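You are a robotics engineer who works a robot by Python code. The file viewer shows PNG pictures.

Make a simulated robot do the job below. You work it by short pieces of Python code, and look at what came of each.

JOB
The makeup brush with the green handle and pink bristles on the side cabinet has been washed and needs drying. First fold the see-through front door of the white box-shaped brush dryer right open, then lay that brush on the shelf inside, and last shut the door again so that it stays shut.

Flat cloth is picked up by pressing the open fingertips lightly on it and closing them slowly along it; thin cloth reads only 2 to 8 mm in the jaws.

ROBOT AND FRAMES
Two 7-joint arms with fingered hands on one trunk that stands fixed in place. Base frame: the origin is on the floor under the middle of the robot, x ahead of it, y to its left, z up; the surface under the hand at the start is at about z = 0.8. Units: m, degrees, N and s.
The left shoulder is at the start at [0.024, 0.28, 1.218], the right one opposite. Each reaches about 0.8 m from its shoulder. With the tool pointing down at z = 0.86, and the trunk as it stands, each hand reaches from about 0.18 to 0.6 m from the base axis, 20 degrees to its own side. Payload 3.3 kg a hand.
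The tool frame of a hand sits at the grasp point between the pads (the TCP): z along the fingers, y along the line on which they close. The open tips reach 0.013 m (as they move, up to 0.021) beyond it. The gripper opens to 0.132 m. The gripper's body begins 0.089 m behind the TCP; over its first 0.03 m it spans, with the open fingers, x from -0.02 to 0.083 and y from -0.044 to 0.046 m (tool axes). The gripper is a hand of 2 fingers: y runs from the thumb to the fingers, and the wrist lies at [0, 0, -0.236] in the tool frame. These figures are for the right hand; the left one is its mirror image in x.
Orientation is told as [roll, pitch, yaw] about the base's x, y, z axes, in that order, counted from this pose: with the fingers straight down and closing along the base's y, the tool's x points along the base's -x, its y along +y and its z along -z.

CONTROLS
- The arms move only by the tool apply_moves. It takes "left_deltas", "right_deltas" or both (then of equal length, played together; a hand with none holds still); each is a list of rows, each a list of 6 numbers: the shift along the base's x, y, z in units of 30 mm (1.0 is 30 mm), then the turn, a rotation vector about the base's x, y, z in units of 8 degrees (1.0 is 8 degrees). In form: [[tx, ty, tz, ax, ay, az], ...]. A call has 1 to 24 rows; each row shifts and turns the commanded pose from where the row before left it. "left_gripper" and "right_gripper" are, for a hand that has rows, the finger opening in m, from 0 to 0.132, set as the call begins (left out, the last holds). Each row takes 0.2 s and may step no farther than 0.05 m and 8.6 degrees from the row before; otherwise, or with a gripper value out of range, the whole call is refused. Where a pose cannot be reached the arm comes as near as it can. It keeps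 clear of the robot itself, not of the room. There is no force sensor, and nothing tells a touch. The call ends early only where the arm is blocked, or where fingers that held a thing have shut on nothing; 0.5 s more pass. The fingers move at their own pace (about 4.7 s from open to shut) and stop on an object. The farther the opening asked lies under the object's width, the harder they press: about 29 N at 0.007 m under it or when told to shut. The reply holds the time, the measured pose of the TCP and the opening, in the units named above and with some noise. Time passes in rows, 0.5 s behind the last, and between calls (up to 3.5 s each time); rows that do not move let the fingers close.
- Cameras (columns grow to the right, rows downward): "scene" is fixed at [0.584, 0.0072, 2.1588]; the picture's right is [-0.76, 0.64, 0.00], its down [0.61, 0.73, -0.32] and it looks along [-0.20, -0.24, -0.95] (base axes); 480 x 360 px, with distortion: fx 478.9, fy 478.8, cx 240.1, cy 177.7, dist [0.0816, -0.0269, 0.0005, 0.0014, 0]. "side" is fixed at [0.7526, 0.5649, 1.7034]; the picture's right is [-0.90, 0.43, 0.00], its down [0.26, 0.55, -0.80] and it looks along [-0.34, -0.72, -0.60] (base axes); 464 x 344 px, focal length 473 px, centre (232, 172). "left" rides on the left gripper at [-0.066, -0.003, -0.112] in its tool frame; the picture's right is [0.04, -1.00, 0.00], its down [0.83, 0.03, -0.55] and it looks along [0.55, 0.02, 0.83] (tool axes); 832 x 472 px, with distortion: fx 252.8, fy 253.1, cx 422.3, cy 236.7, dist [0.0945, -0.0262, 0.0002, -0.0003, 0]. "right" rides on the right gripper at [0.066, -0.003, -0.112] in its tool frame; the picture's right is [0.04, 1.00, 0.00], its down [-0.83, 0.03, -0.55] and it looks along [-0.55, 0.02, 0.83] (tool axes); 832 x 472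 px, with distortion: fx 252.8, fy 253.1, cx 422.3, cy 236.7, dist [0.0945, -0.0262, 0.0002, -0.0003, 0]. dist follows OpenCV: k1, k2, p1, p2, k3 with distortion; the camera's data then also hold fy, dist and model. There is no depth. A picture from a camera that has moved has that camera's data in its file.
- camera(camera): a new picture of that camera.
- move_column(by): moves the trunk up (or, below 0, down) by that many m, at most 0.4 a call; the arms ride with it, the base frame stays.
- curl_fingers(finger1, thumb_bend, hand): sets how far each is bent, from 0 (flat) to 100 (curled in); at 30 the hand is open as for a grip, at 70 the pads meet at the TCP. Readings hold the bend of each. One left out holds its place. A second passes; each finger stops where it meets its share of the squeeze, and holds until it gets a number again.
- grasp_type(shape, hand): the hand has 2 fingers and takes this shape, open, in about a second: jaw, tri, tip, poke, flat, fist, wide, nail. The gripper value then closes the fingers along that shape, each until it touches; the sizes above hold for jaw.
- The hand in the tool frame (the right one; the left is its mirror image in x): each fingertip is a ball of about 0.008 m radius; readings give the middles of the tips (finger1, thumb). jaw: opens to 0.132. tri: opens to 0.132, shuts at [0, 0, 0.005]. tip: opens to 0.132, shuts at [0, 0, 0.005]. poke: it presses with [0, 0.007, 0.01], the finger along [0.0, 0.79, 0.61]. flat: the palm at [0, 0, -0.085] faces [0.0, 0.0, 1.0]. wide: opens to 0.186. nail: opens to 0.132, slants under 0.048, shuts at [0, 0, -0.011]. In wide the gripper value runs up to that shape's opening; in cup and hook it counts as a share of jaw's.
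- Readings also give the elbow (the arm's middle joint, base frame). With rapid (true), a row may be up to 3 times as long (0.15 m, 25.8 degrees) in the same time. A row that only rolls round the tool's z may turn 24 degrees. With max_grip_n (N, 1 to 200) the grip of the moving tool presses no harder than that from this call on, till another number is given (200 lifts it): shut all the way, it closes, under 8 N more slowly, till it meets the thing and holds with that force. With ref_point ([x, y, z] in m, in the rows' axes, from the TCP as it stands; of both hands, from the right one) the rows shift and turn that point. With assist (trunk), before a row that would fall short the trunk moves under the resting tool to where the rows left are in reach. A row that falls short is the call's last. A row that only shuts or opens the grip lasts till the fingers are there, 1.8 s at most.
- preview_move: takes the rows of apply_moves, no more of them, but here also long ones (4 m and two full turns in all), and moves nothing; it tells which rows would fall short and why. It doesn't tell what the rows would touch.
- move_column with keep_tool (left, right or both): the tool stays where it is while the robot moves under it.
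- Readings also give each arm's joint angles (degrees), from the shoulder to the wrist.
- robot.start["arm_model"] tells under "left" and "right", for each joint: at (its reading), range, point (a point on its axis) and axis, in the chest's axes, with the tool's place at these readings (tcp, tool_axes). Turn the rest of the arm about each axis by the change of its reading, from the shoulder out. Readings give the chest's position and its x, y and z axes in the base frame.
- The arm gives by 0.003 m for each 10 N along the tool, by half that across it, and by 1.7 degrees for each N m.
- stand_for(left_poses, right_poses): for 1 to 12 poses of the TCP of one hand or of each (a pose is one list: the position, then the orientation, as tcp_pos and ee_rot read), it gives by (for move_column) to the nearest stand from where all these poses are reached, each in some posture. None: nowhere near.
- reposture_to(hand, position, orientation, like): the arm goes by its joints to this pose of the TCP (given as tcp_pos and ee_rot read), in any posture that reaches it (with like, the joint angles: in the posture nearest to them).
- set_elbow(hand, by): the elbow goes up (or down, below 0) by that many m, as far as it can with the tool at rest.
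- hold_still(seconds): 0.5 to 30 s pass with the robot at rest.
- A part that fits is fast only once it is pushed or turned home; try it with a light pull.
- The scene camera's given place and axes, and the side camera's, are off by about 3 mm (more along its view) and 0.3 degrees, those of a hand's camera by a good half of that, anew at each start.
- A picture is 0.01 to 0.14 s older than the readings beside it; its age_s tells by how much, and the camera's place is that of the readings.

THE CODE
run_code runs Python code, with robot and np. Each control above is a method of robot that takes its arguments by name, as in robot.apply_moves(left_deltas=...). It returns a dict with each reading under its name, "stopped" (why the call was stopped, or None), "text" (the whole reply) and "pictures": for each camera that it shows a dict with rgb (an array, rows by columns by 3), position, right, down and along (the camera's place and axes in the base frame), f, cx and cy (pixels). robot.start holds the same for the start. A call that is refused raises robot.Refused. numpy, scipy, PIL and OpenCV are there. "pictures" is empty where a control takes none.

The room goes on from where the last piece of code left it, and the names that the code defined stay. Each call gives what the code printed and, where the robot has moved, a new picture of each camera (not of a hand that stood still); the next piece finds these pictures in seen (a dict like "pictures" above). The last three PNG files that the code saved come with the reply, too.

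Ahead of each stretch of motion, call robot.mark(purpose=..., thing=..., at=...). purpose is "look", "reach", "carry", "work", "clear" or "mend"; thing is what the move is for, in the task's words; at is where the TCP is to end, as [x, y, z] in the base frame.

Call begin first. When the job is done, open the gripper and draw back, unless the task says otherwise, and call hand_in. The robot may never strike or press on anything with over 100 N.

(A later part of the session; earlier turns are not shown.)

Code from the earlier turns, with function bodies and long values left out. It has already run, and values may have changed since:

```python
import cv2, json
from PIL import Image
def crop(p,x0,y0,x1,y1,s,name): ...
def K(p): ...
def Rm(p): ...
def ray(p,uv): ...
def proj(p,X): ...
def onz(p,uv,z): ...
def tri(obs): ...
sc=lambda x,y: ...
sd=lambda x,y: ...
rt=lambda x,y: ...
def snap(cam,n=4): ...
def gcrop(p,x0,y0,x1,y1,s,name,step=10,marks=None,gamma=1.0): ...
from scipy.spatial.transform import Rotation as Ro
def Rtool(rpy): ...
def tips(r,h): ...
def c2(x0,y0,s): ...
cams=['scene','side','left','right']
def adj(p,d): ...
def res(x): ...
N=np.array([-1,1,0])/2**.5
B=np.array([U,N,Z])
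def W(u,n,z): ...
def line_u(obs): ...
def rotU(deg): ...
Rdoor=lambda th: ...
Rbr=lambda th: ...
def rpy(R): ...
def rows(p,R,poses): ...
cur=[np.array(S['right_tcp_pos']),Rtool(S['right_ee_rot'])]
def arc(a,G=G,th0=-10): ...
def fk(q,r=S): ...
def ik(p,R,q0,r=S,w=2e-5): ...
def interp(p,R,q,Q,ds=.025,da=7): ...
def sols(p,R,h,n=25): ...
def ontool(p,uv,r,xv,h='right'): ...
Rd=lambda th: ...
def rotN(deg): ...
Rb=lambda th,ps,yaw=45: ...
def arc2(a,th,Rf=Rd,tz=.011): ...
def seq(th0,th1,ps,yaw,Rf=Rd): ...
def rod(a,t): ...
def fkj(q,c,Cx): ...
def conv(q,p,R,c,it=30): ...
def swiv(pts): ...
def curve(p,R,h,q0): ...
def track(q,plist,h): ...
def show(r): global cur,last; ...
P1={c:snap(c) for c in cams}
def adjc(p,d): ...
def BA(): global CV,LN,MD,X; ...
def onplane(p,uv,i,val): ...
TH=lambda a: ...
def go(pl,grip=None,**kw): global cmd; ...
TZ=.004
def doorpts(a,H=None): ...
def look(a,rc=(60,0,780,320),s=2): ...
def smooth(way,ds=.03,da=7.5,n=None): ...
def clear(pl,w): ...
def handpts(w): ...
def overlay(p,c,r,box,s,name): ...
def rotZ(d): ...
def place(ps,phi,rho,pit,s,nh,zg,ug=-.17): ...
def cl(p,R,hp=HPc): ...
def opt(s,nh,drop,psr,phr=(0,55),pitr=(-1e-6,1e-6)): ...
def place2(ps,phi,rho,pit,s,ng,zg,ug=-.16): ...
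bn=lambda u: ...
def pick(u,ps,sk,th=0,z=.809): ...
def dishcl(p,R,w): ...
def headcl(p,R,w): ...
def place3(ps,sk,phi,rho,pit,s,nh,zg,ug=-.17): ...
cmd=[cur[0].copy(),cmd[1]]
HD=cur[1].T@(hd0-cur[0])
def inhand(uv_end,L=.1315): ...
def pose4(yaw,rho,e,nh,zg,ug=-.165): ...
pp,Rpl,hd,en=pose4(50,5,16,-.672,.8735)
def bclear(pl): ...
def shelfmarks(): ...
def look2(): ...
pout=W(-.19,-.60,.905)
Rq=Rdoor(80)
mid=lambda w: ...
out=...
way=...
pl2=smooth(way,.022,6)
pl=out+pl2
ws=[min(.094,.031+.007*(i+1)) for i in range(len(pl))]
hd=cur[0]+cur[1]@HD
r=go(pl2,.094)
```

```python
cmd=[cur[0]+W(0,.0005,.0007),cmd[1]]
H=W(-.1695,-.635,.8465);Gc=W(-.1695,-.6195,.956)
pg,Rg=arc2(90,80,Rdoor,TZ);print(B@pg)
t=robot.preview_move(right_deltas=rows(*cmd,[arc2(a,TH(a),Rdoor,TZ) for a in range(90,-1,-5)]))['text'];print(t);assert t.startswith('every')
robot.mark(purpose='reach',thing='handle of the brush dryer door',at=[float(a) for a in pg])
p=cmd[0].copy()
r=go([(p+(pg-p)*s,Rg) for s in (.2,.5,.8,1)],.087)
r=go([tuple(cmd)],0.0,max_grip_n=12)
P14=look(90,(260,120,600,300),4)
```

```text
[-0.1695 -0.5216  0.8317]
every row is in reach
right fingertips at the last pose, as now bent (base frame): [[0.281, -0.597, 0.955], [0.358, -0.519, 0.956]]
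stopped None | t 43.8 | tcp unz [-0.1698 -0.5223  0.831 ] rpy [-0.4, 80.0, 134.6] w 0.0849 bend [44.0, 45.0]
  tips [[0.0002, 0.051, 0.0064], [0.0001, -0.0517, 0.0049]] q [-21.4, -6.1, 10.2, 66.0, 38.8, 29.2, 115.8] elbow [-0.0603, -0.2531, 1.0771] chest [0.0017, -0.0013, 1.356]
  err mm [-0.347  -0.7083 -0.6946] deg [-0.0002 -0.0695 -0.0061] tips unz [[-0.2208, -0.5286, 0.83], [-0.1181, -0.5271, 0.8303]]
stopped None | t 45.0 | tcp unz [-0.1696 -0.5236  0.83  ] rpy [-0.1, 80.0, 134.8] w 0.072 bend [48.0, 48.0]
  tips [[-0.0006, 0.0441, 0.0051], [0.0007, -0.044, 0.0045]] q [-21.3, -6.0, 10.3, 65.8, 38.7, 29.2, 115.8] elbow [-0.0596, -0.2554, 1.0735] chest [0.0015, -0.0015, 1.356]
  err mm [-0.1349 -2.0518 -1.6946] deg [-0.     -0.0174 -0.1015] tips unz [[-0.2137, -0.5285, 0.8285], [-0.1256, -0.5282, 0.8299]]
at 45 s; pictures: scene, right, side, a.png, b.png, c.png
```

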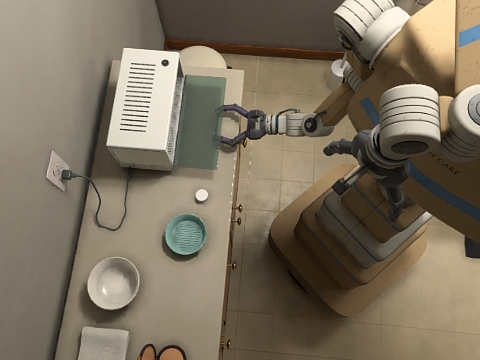

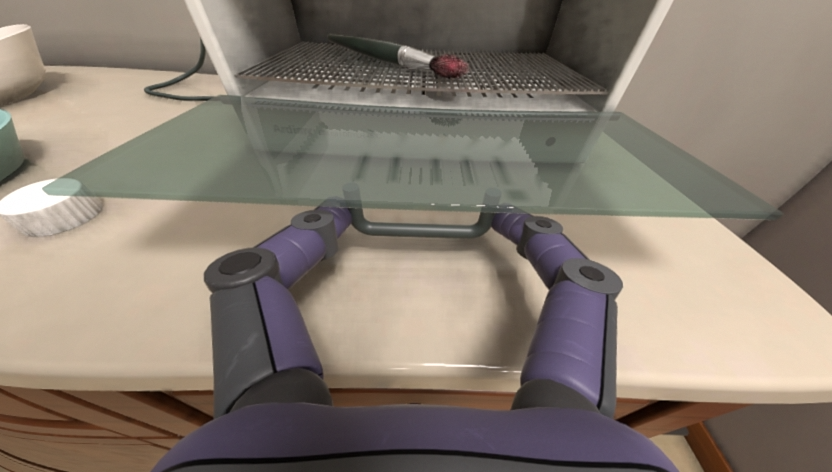

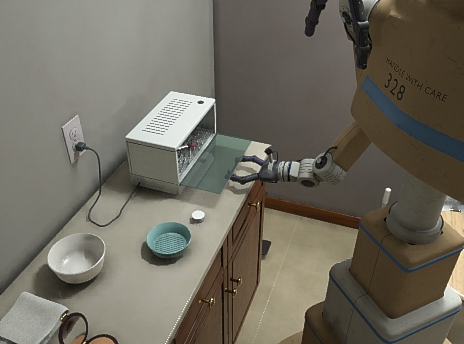

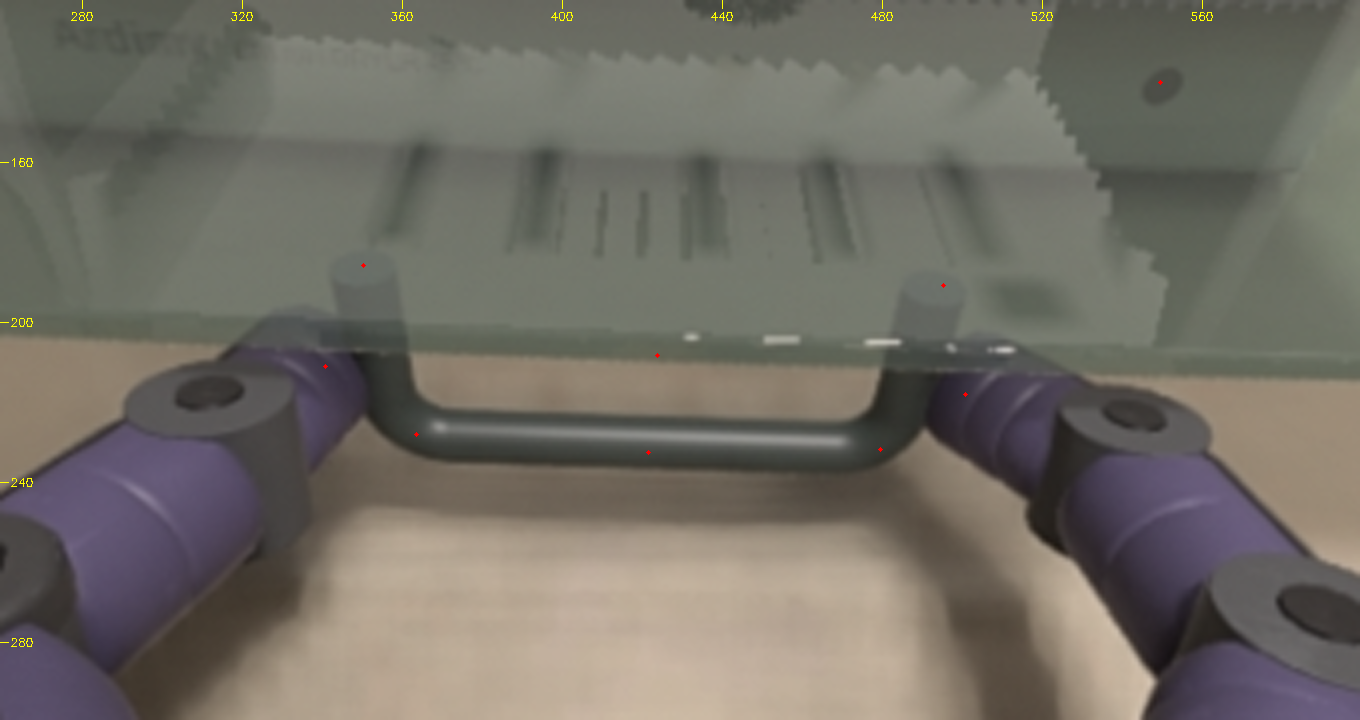

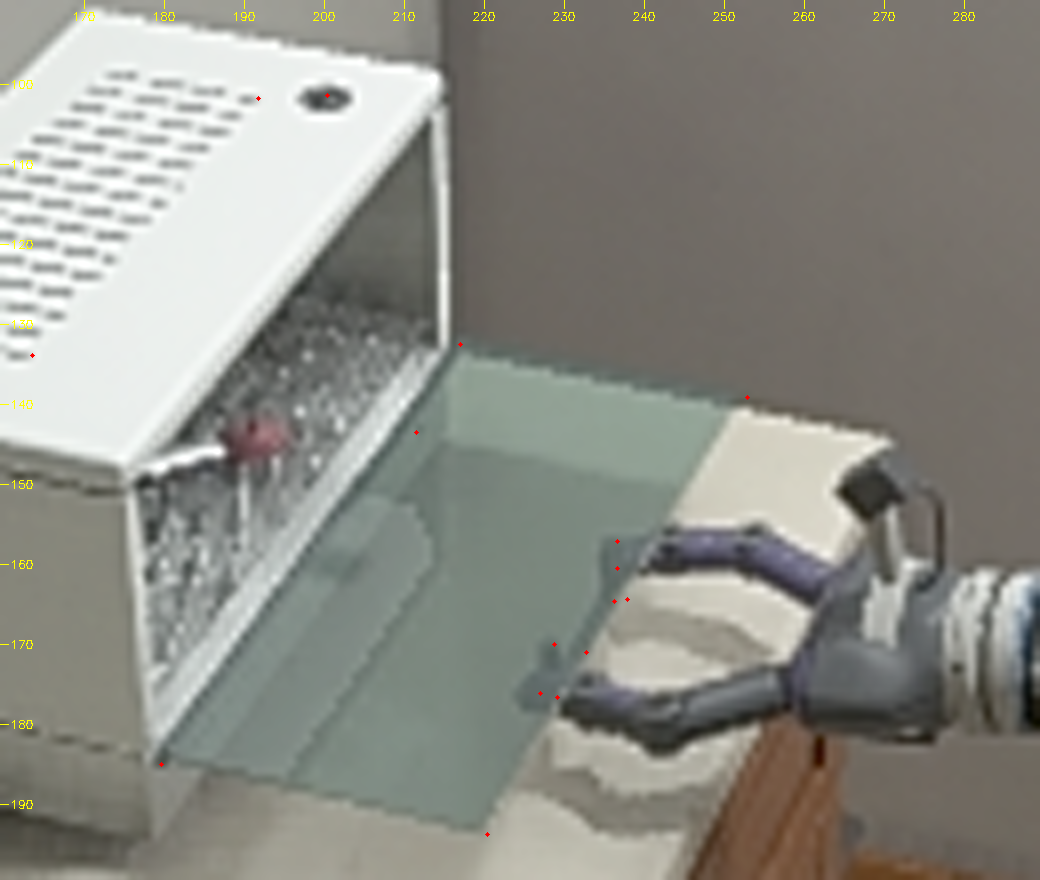

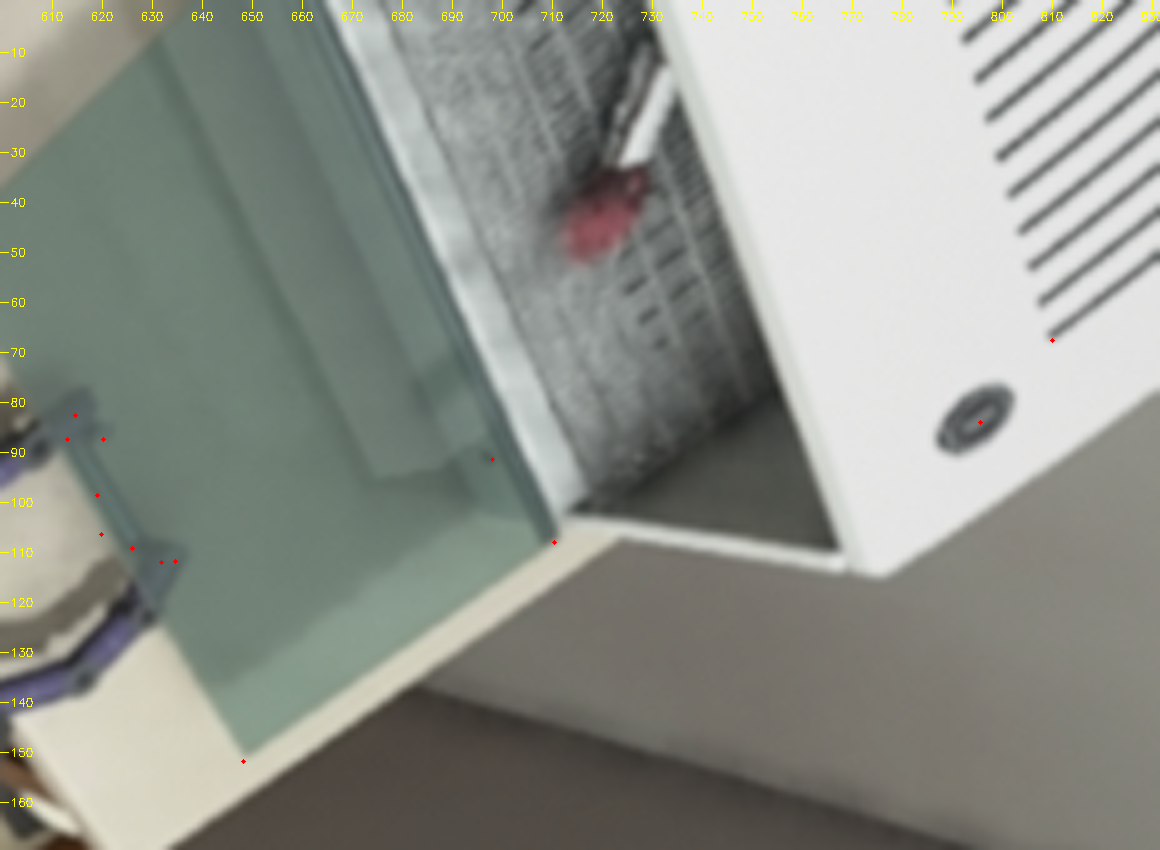

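```python
robot.mark(purpose='work',thing='see-through front door of the brush dryer',at=[float(a) for a in arc2(0,55,Rdoor,TZ)[0]])
r=go([arc2(a,TH(a),Rdoor,TZ) for a in (88.5,86,82.5,78,73,68,63,58,53,48,43,38,33,28,23,18,13.5,9.5,6,3.5,2,1)])
P15=look(0,(60,0,780,320),2)
```

```text
stopped None | t 49.9 | tcp unz [-0.1703 -0.6143  0.9581] rpy [0.2, 55.3, 135.1] w 0.072 bend [48.0, 48.0]
  tips [[-0.0006, 0.0441, 0.0051], [0.0007, -0.044, 0.0045]] q [-25.4, 10.5, 15.1, 118.2, 27.0, -47.5, 103.9] elbow [-0.0765, -0.3393, 1.092] chest [0.0031, -0.0018, 1.3564]
  err mm [-0.7713 -0.0307  0.1088] deg [-0.0223  0.1139 -0.0644] tips unz [[-0.2144, -0.6181, 0.9548], [-0.1263, -0.6185, 0.956]]
at 50 s; pictures: scene, right, side, a.png, b.png, c.png
```

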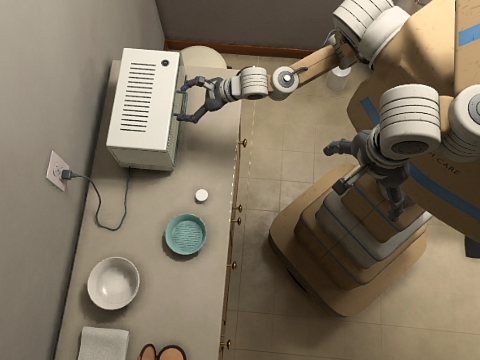

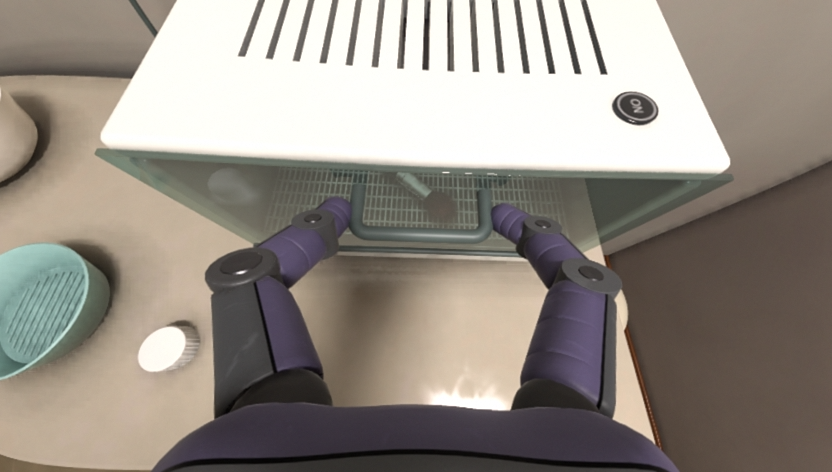

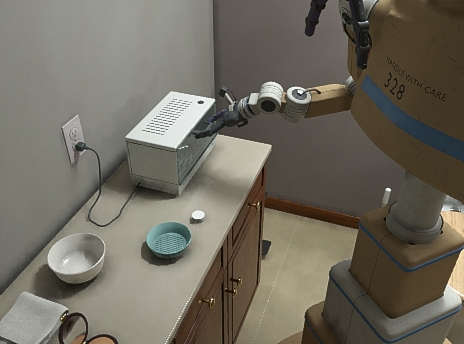

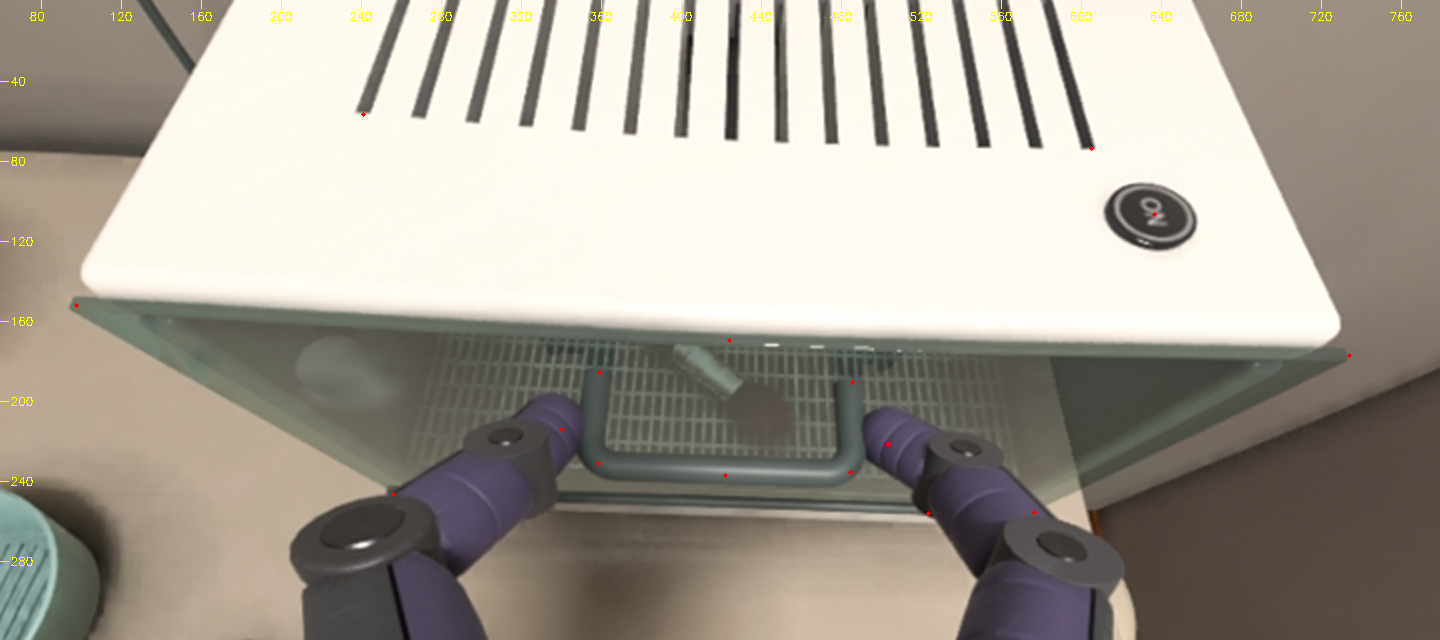

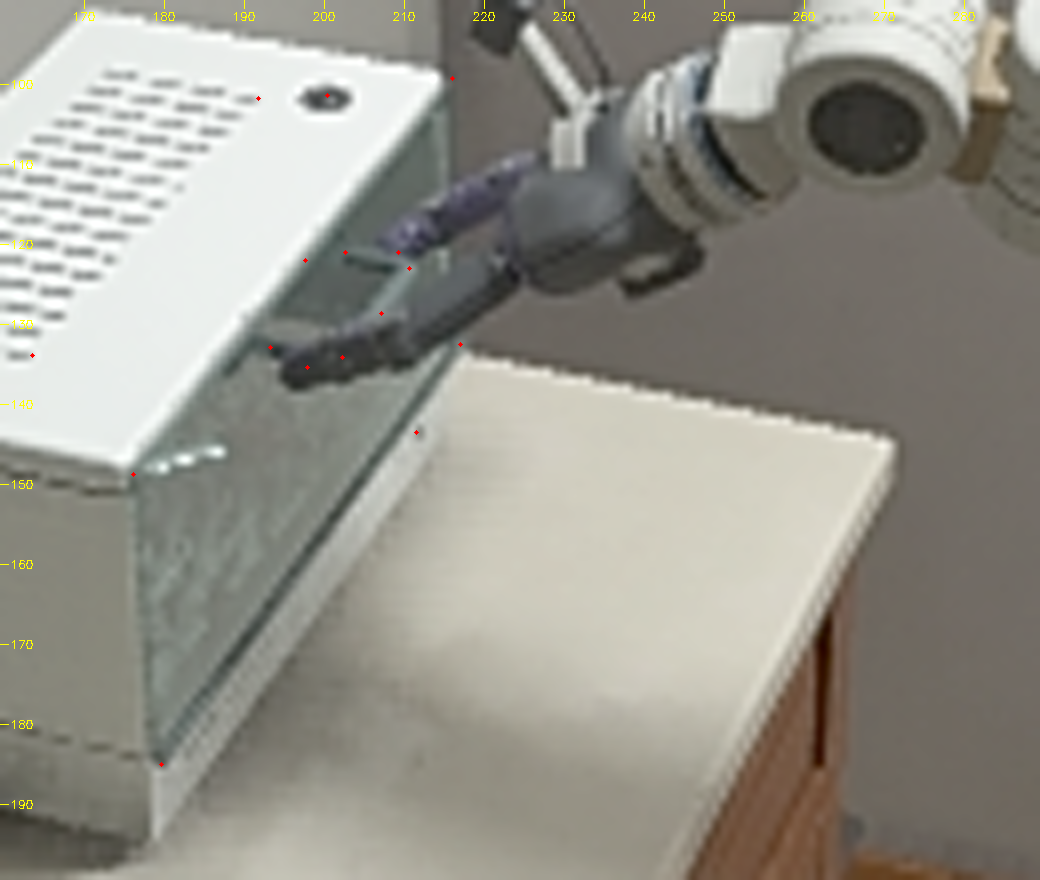

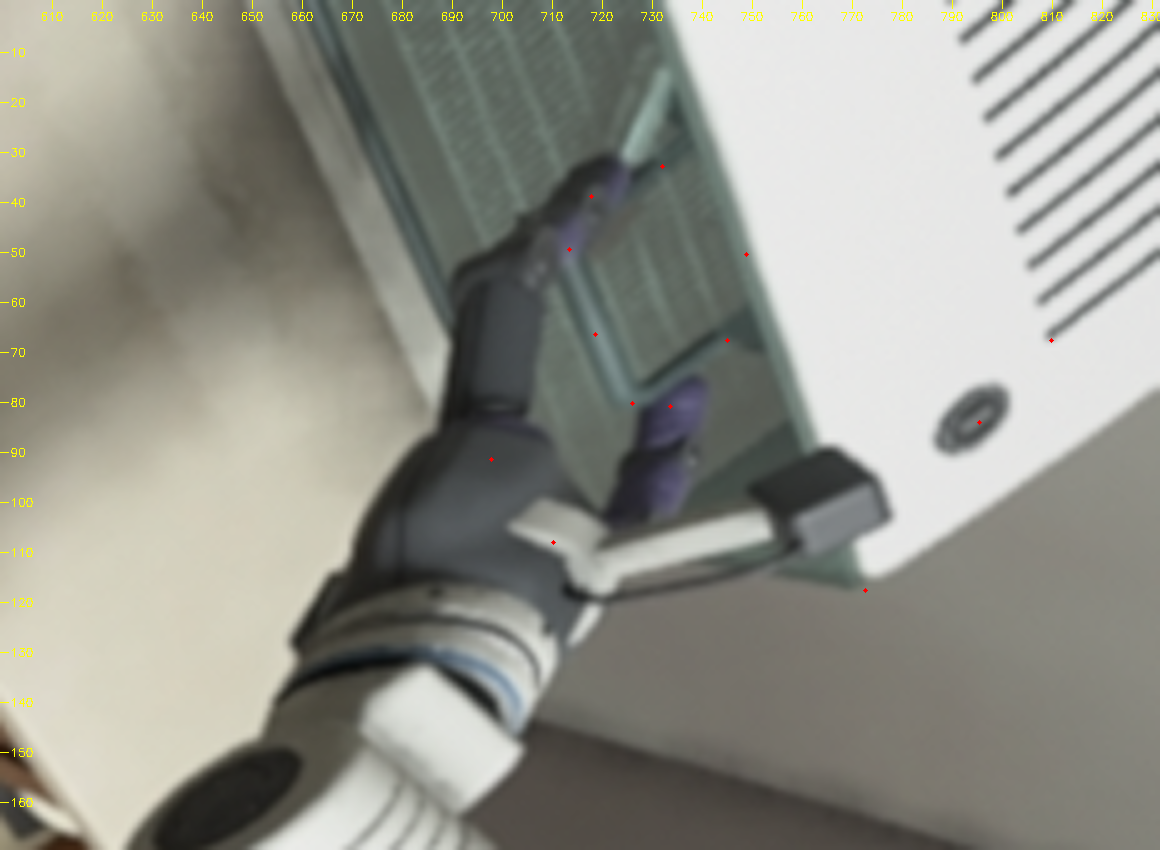

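```python
r=go([(cmd[0]-N*.0013,cmd[1])])
p=cmd[0].copy();pe=p+W(0,.085,.02);Re=Rdoor(66)
ss=(0,.02,.08,.2,.4,.62,.82,.95,1)
pl=[(p+(pe-p)*s,Rdoor(55.3+10.7*s)) for s in ss]
t=robot.preview_move(right_deltas=rows(*cmd,pl))['text'];print(t);assert t.startswith('every')
robot.mark(purpose='clear',thing='handle of the brush dryer door',at=[float(a) for a in pe])
r=go(pl,.11)
P16={c:snap(c) for c in cams}
def both(a,b,box,s,name):
    x0,y0,x1,y1=box;Image.fromarray(cv2.resize(np.hstack([a['rgb'][y0:y1,x0:x1],b['rgb'][y0:y1,x0:x1]]),None,fx=s,fy=s,interpolation=cv2.INTER_CUBIC)).save(name)
both(P1['scene'],P16['scene'],(80,35,235,320),4,'a.png');both(P1['left'],P16['left'],(660,0,810,125),5,'b.png')
gcrop(P16['right'],220,20,640,240,3,'c.png',step=40,marks=proj(adjc(P16['right'],MD['right']),doorpts(0)),gamma=.8)
```

```text
stopped None | t 50.3 | tcp unz [-0.1703 -0.6146  0.9581] rpy [0.1, 55.1, 135.0] w 0.072 bend [48.0, 48.0]
  tips [[-0.0006, 0.0441, 0.0051], [0.0007, -0.044, 0.0045]] q [-25.3, 10.6, 15.2, 118.1, 26.8, -47.6, 104.1] elbow [-0.0751, -0.3412, 1.0905] chest [0.0028, -0.0014, 1.3564]
  err mm [-0.7713  0.9864  0.1088] deg [ 0.1778  0.0571 -0.0821] tips unz [[-0.2144, -0.6184, 0.9547], [-0.1263, -0.6188, 0.9561]]
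every row is in reach
right fingertips at the last pose, as now bent (base frame): [[0.228, -0.53, 0.976], [0.291, -0.467, 0.976]]
stopped None | t 53.4 | tcp unz [-0.1698 -0.53    0.98  ] rpy [-0.6, 65.9, 134.6] w 0.1105 bend [37.0, 37.0]
  tips [[-0.0002, 0.0635, 0.0047], [-0.0003, -0.0636, 0.0049]] q [-39.8, -2.0, 5.7, 126.9, 37.6, -23.0, 94.1] elbow [-0.1435, -0.2728, 1.1162] chest [0.0026, -0.0011, 1.3579]
  err mm [-0.347   0.5564  2.0088] deg [ 0.0991 -0.2449  0.1479] tips unz [[-0.2333, -0.5344, 0.9776], [-0.1062, -0.5342, 0.978]]
at 53 s; pictures: scene, right, side, a.png, b.png, c.png
```

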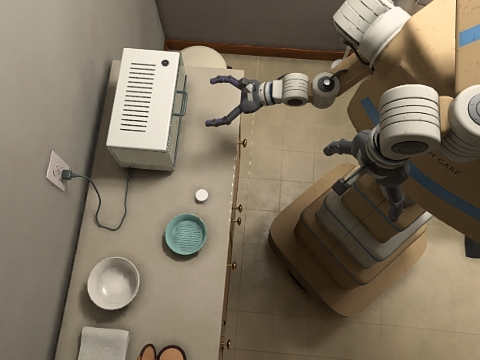

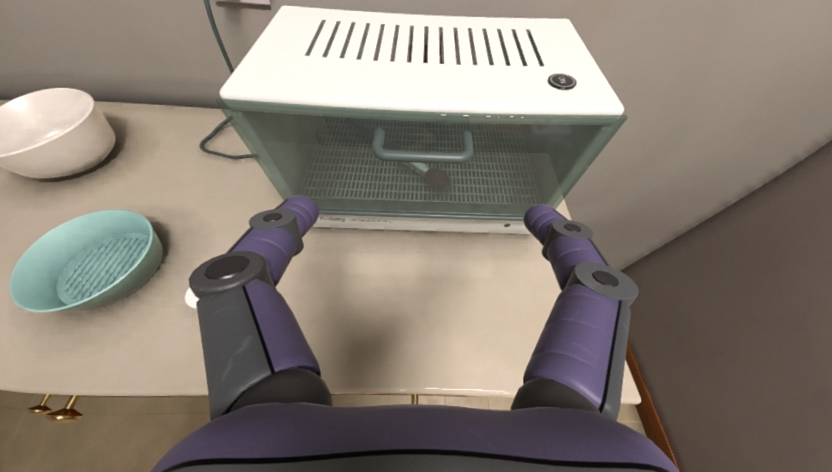

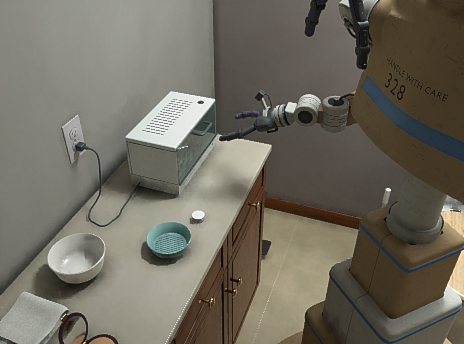

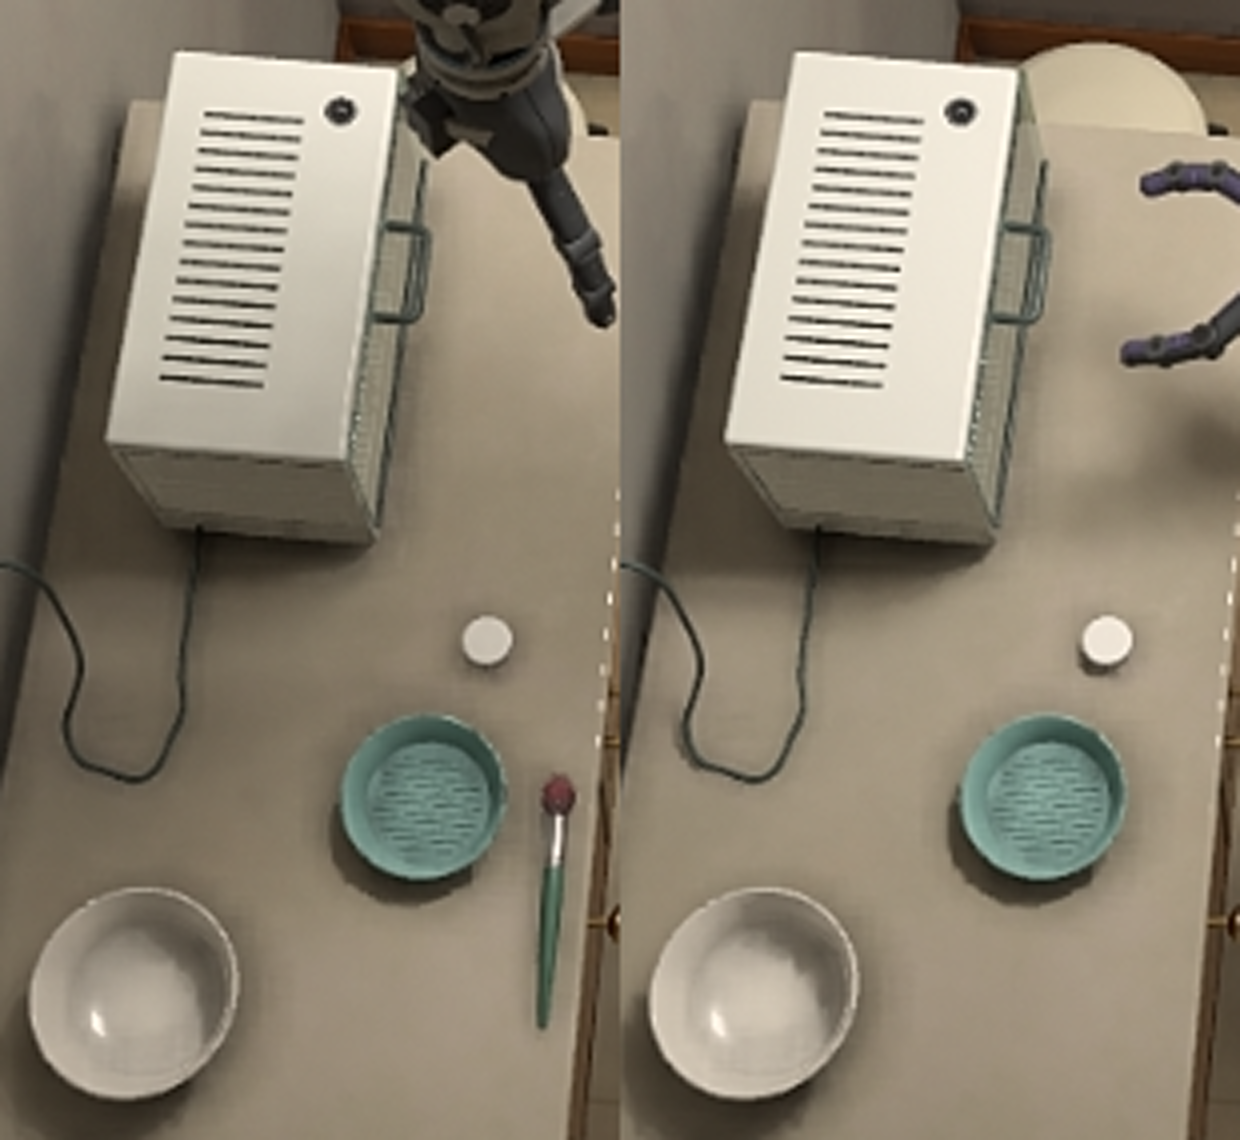

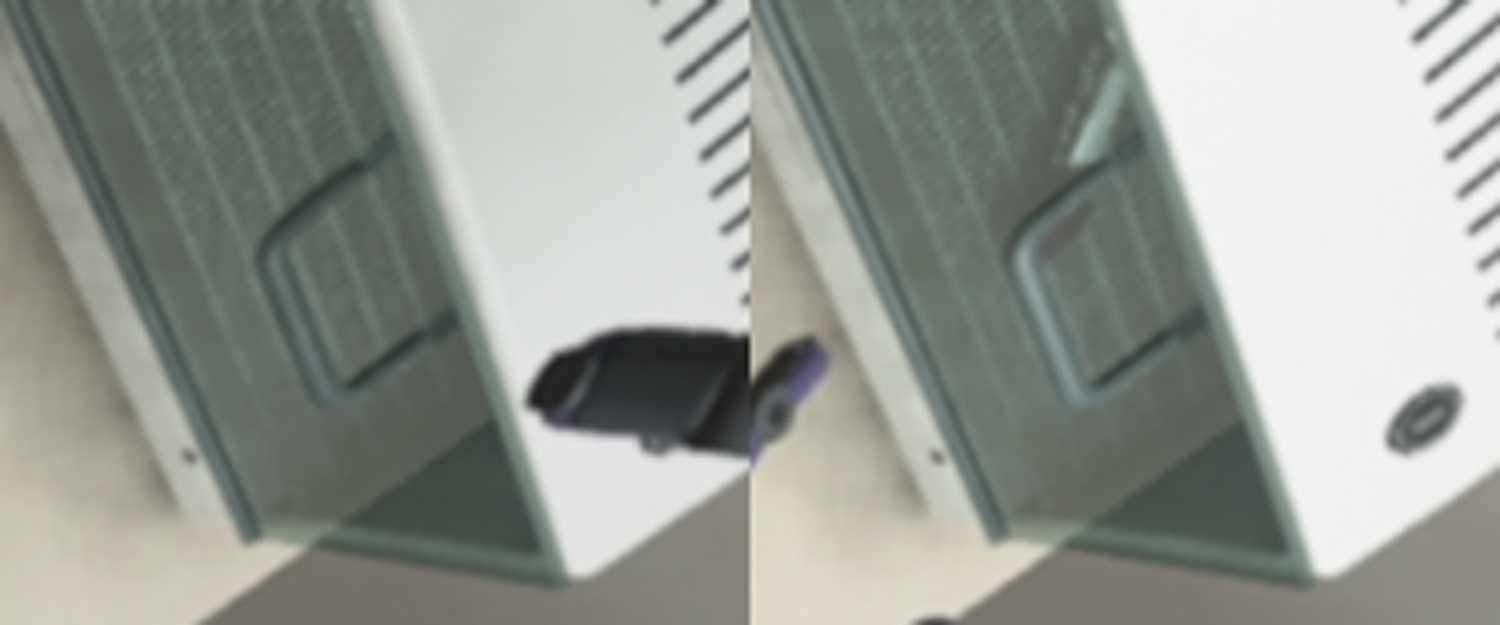

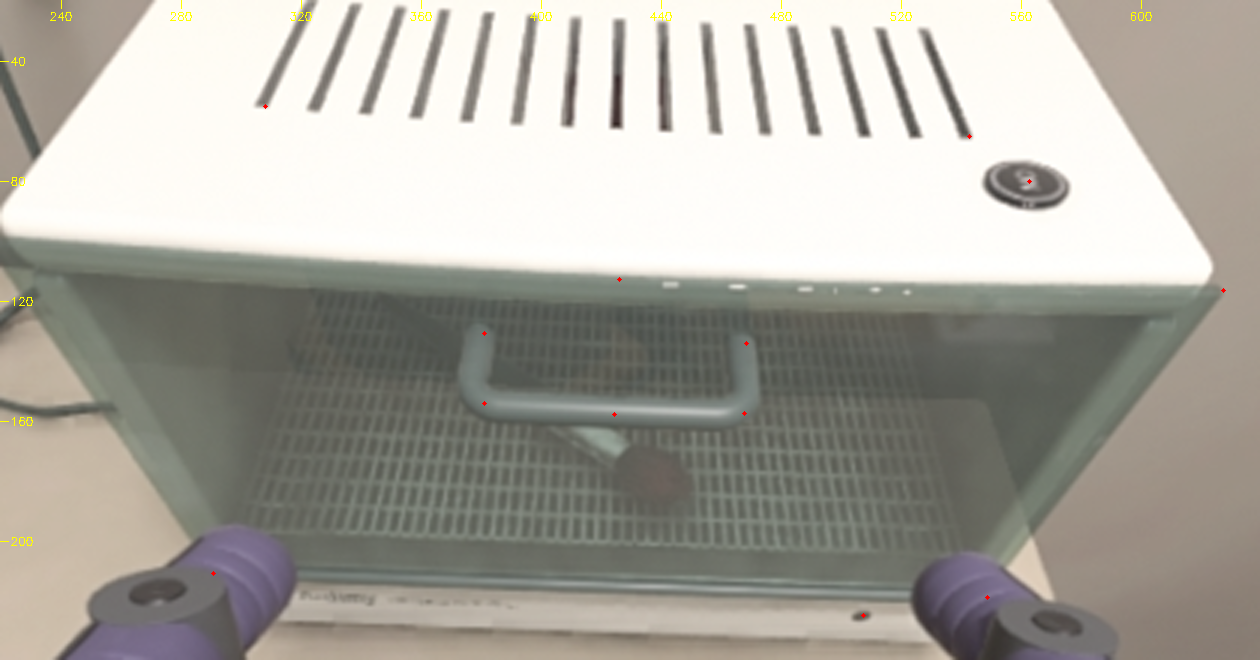

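```python
r=robot.hold_still(seconds=2);show(r)
Pz={c:snap(c) for c in ('right','scene')}
both(P16['right'],Pz['right'],(300,70,560,230),3,'a.png')
g=lambda p:cv2.cvtColor(p['rgb'][120:170,360:490],cv2.COLOR_RGB2GRAY).astype(np.float32)
print(cv2.phaseCorrelate(g(P16['right']),g(Pz['right'])))
```

```text
stopped None | t 55.4 | tcp unz [-0.1701 -0.5303  0.9796] rpy [-0.5, 65.9, 134.7] w 0.1105 bend [37.0, 37.0]
  tips [[-0.0002, 0.0635, 0.0047], [-0.0003, -0.0636, 0.0049]] q [-39.8, -2.0, 5.8, 126.8, 37.6, -23.0, 94.2] elbow [-0.1435, -0.2728, 1.1162] chest [0.0027, -0.0012, 1.3579]
((0.3350271950054946, 0.06407295011901937), 0.9178349965413412)
at 55 s; pictures: scene, side, a.png
```

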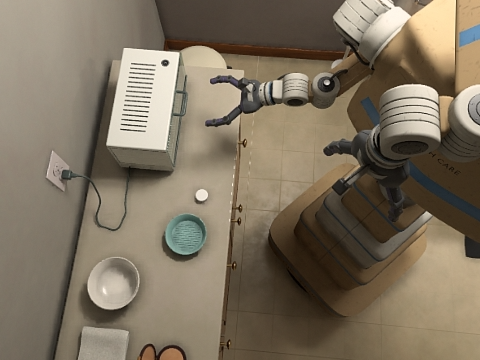

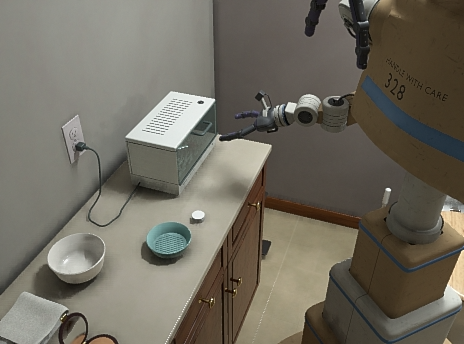

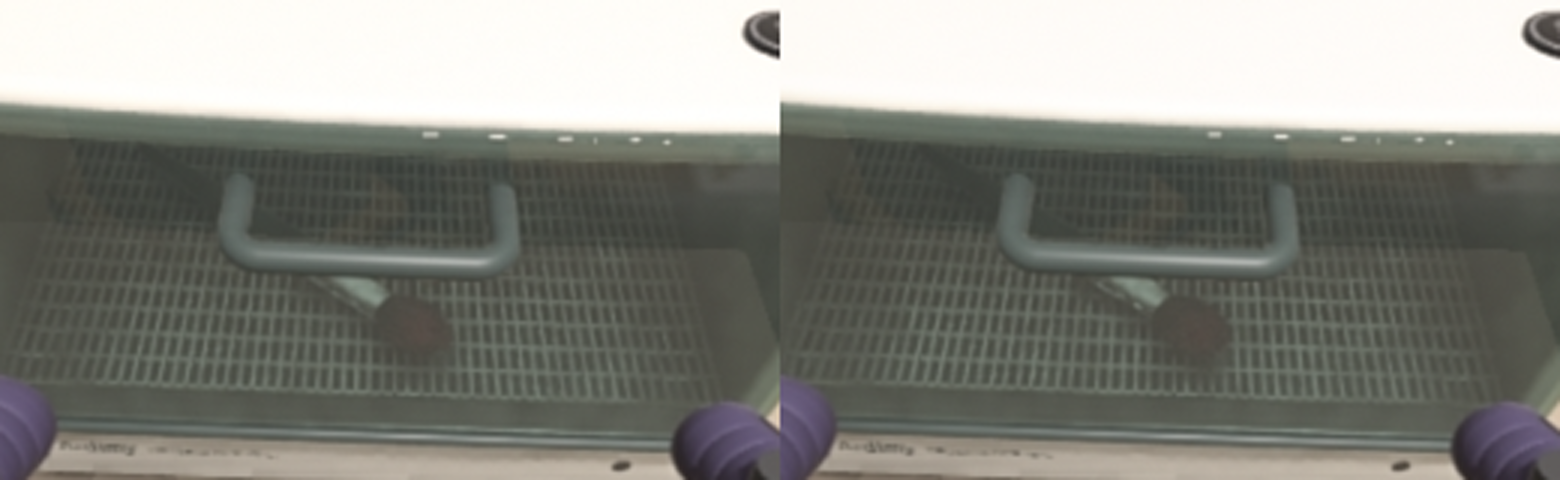

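Request:
hand_in()

```text
Handed in.
```

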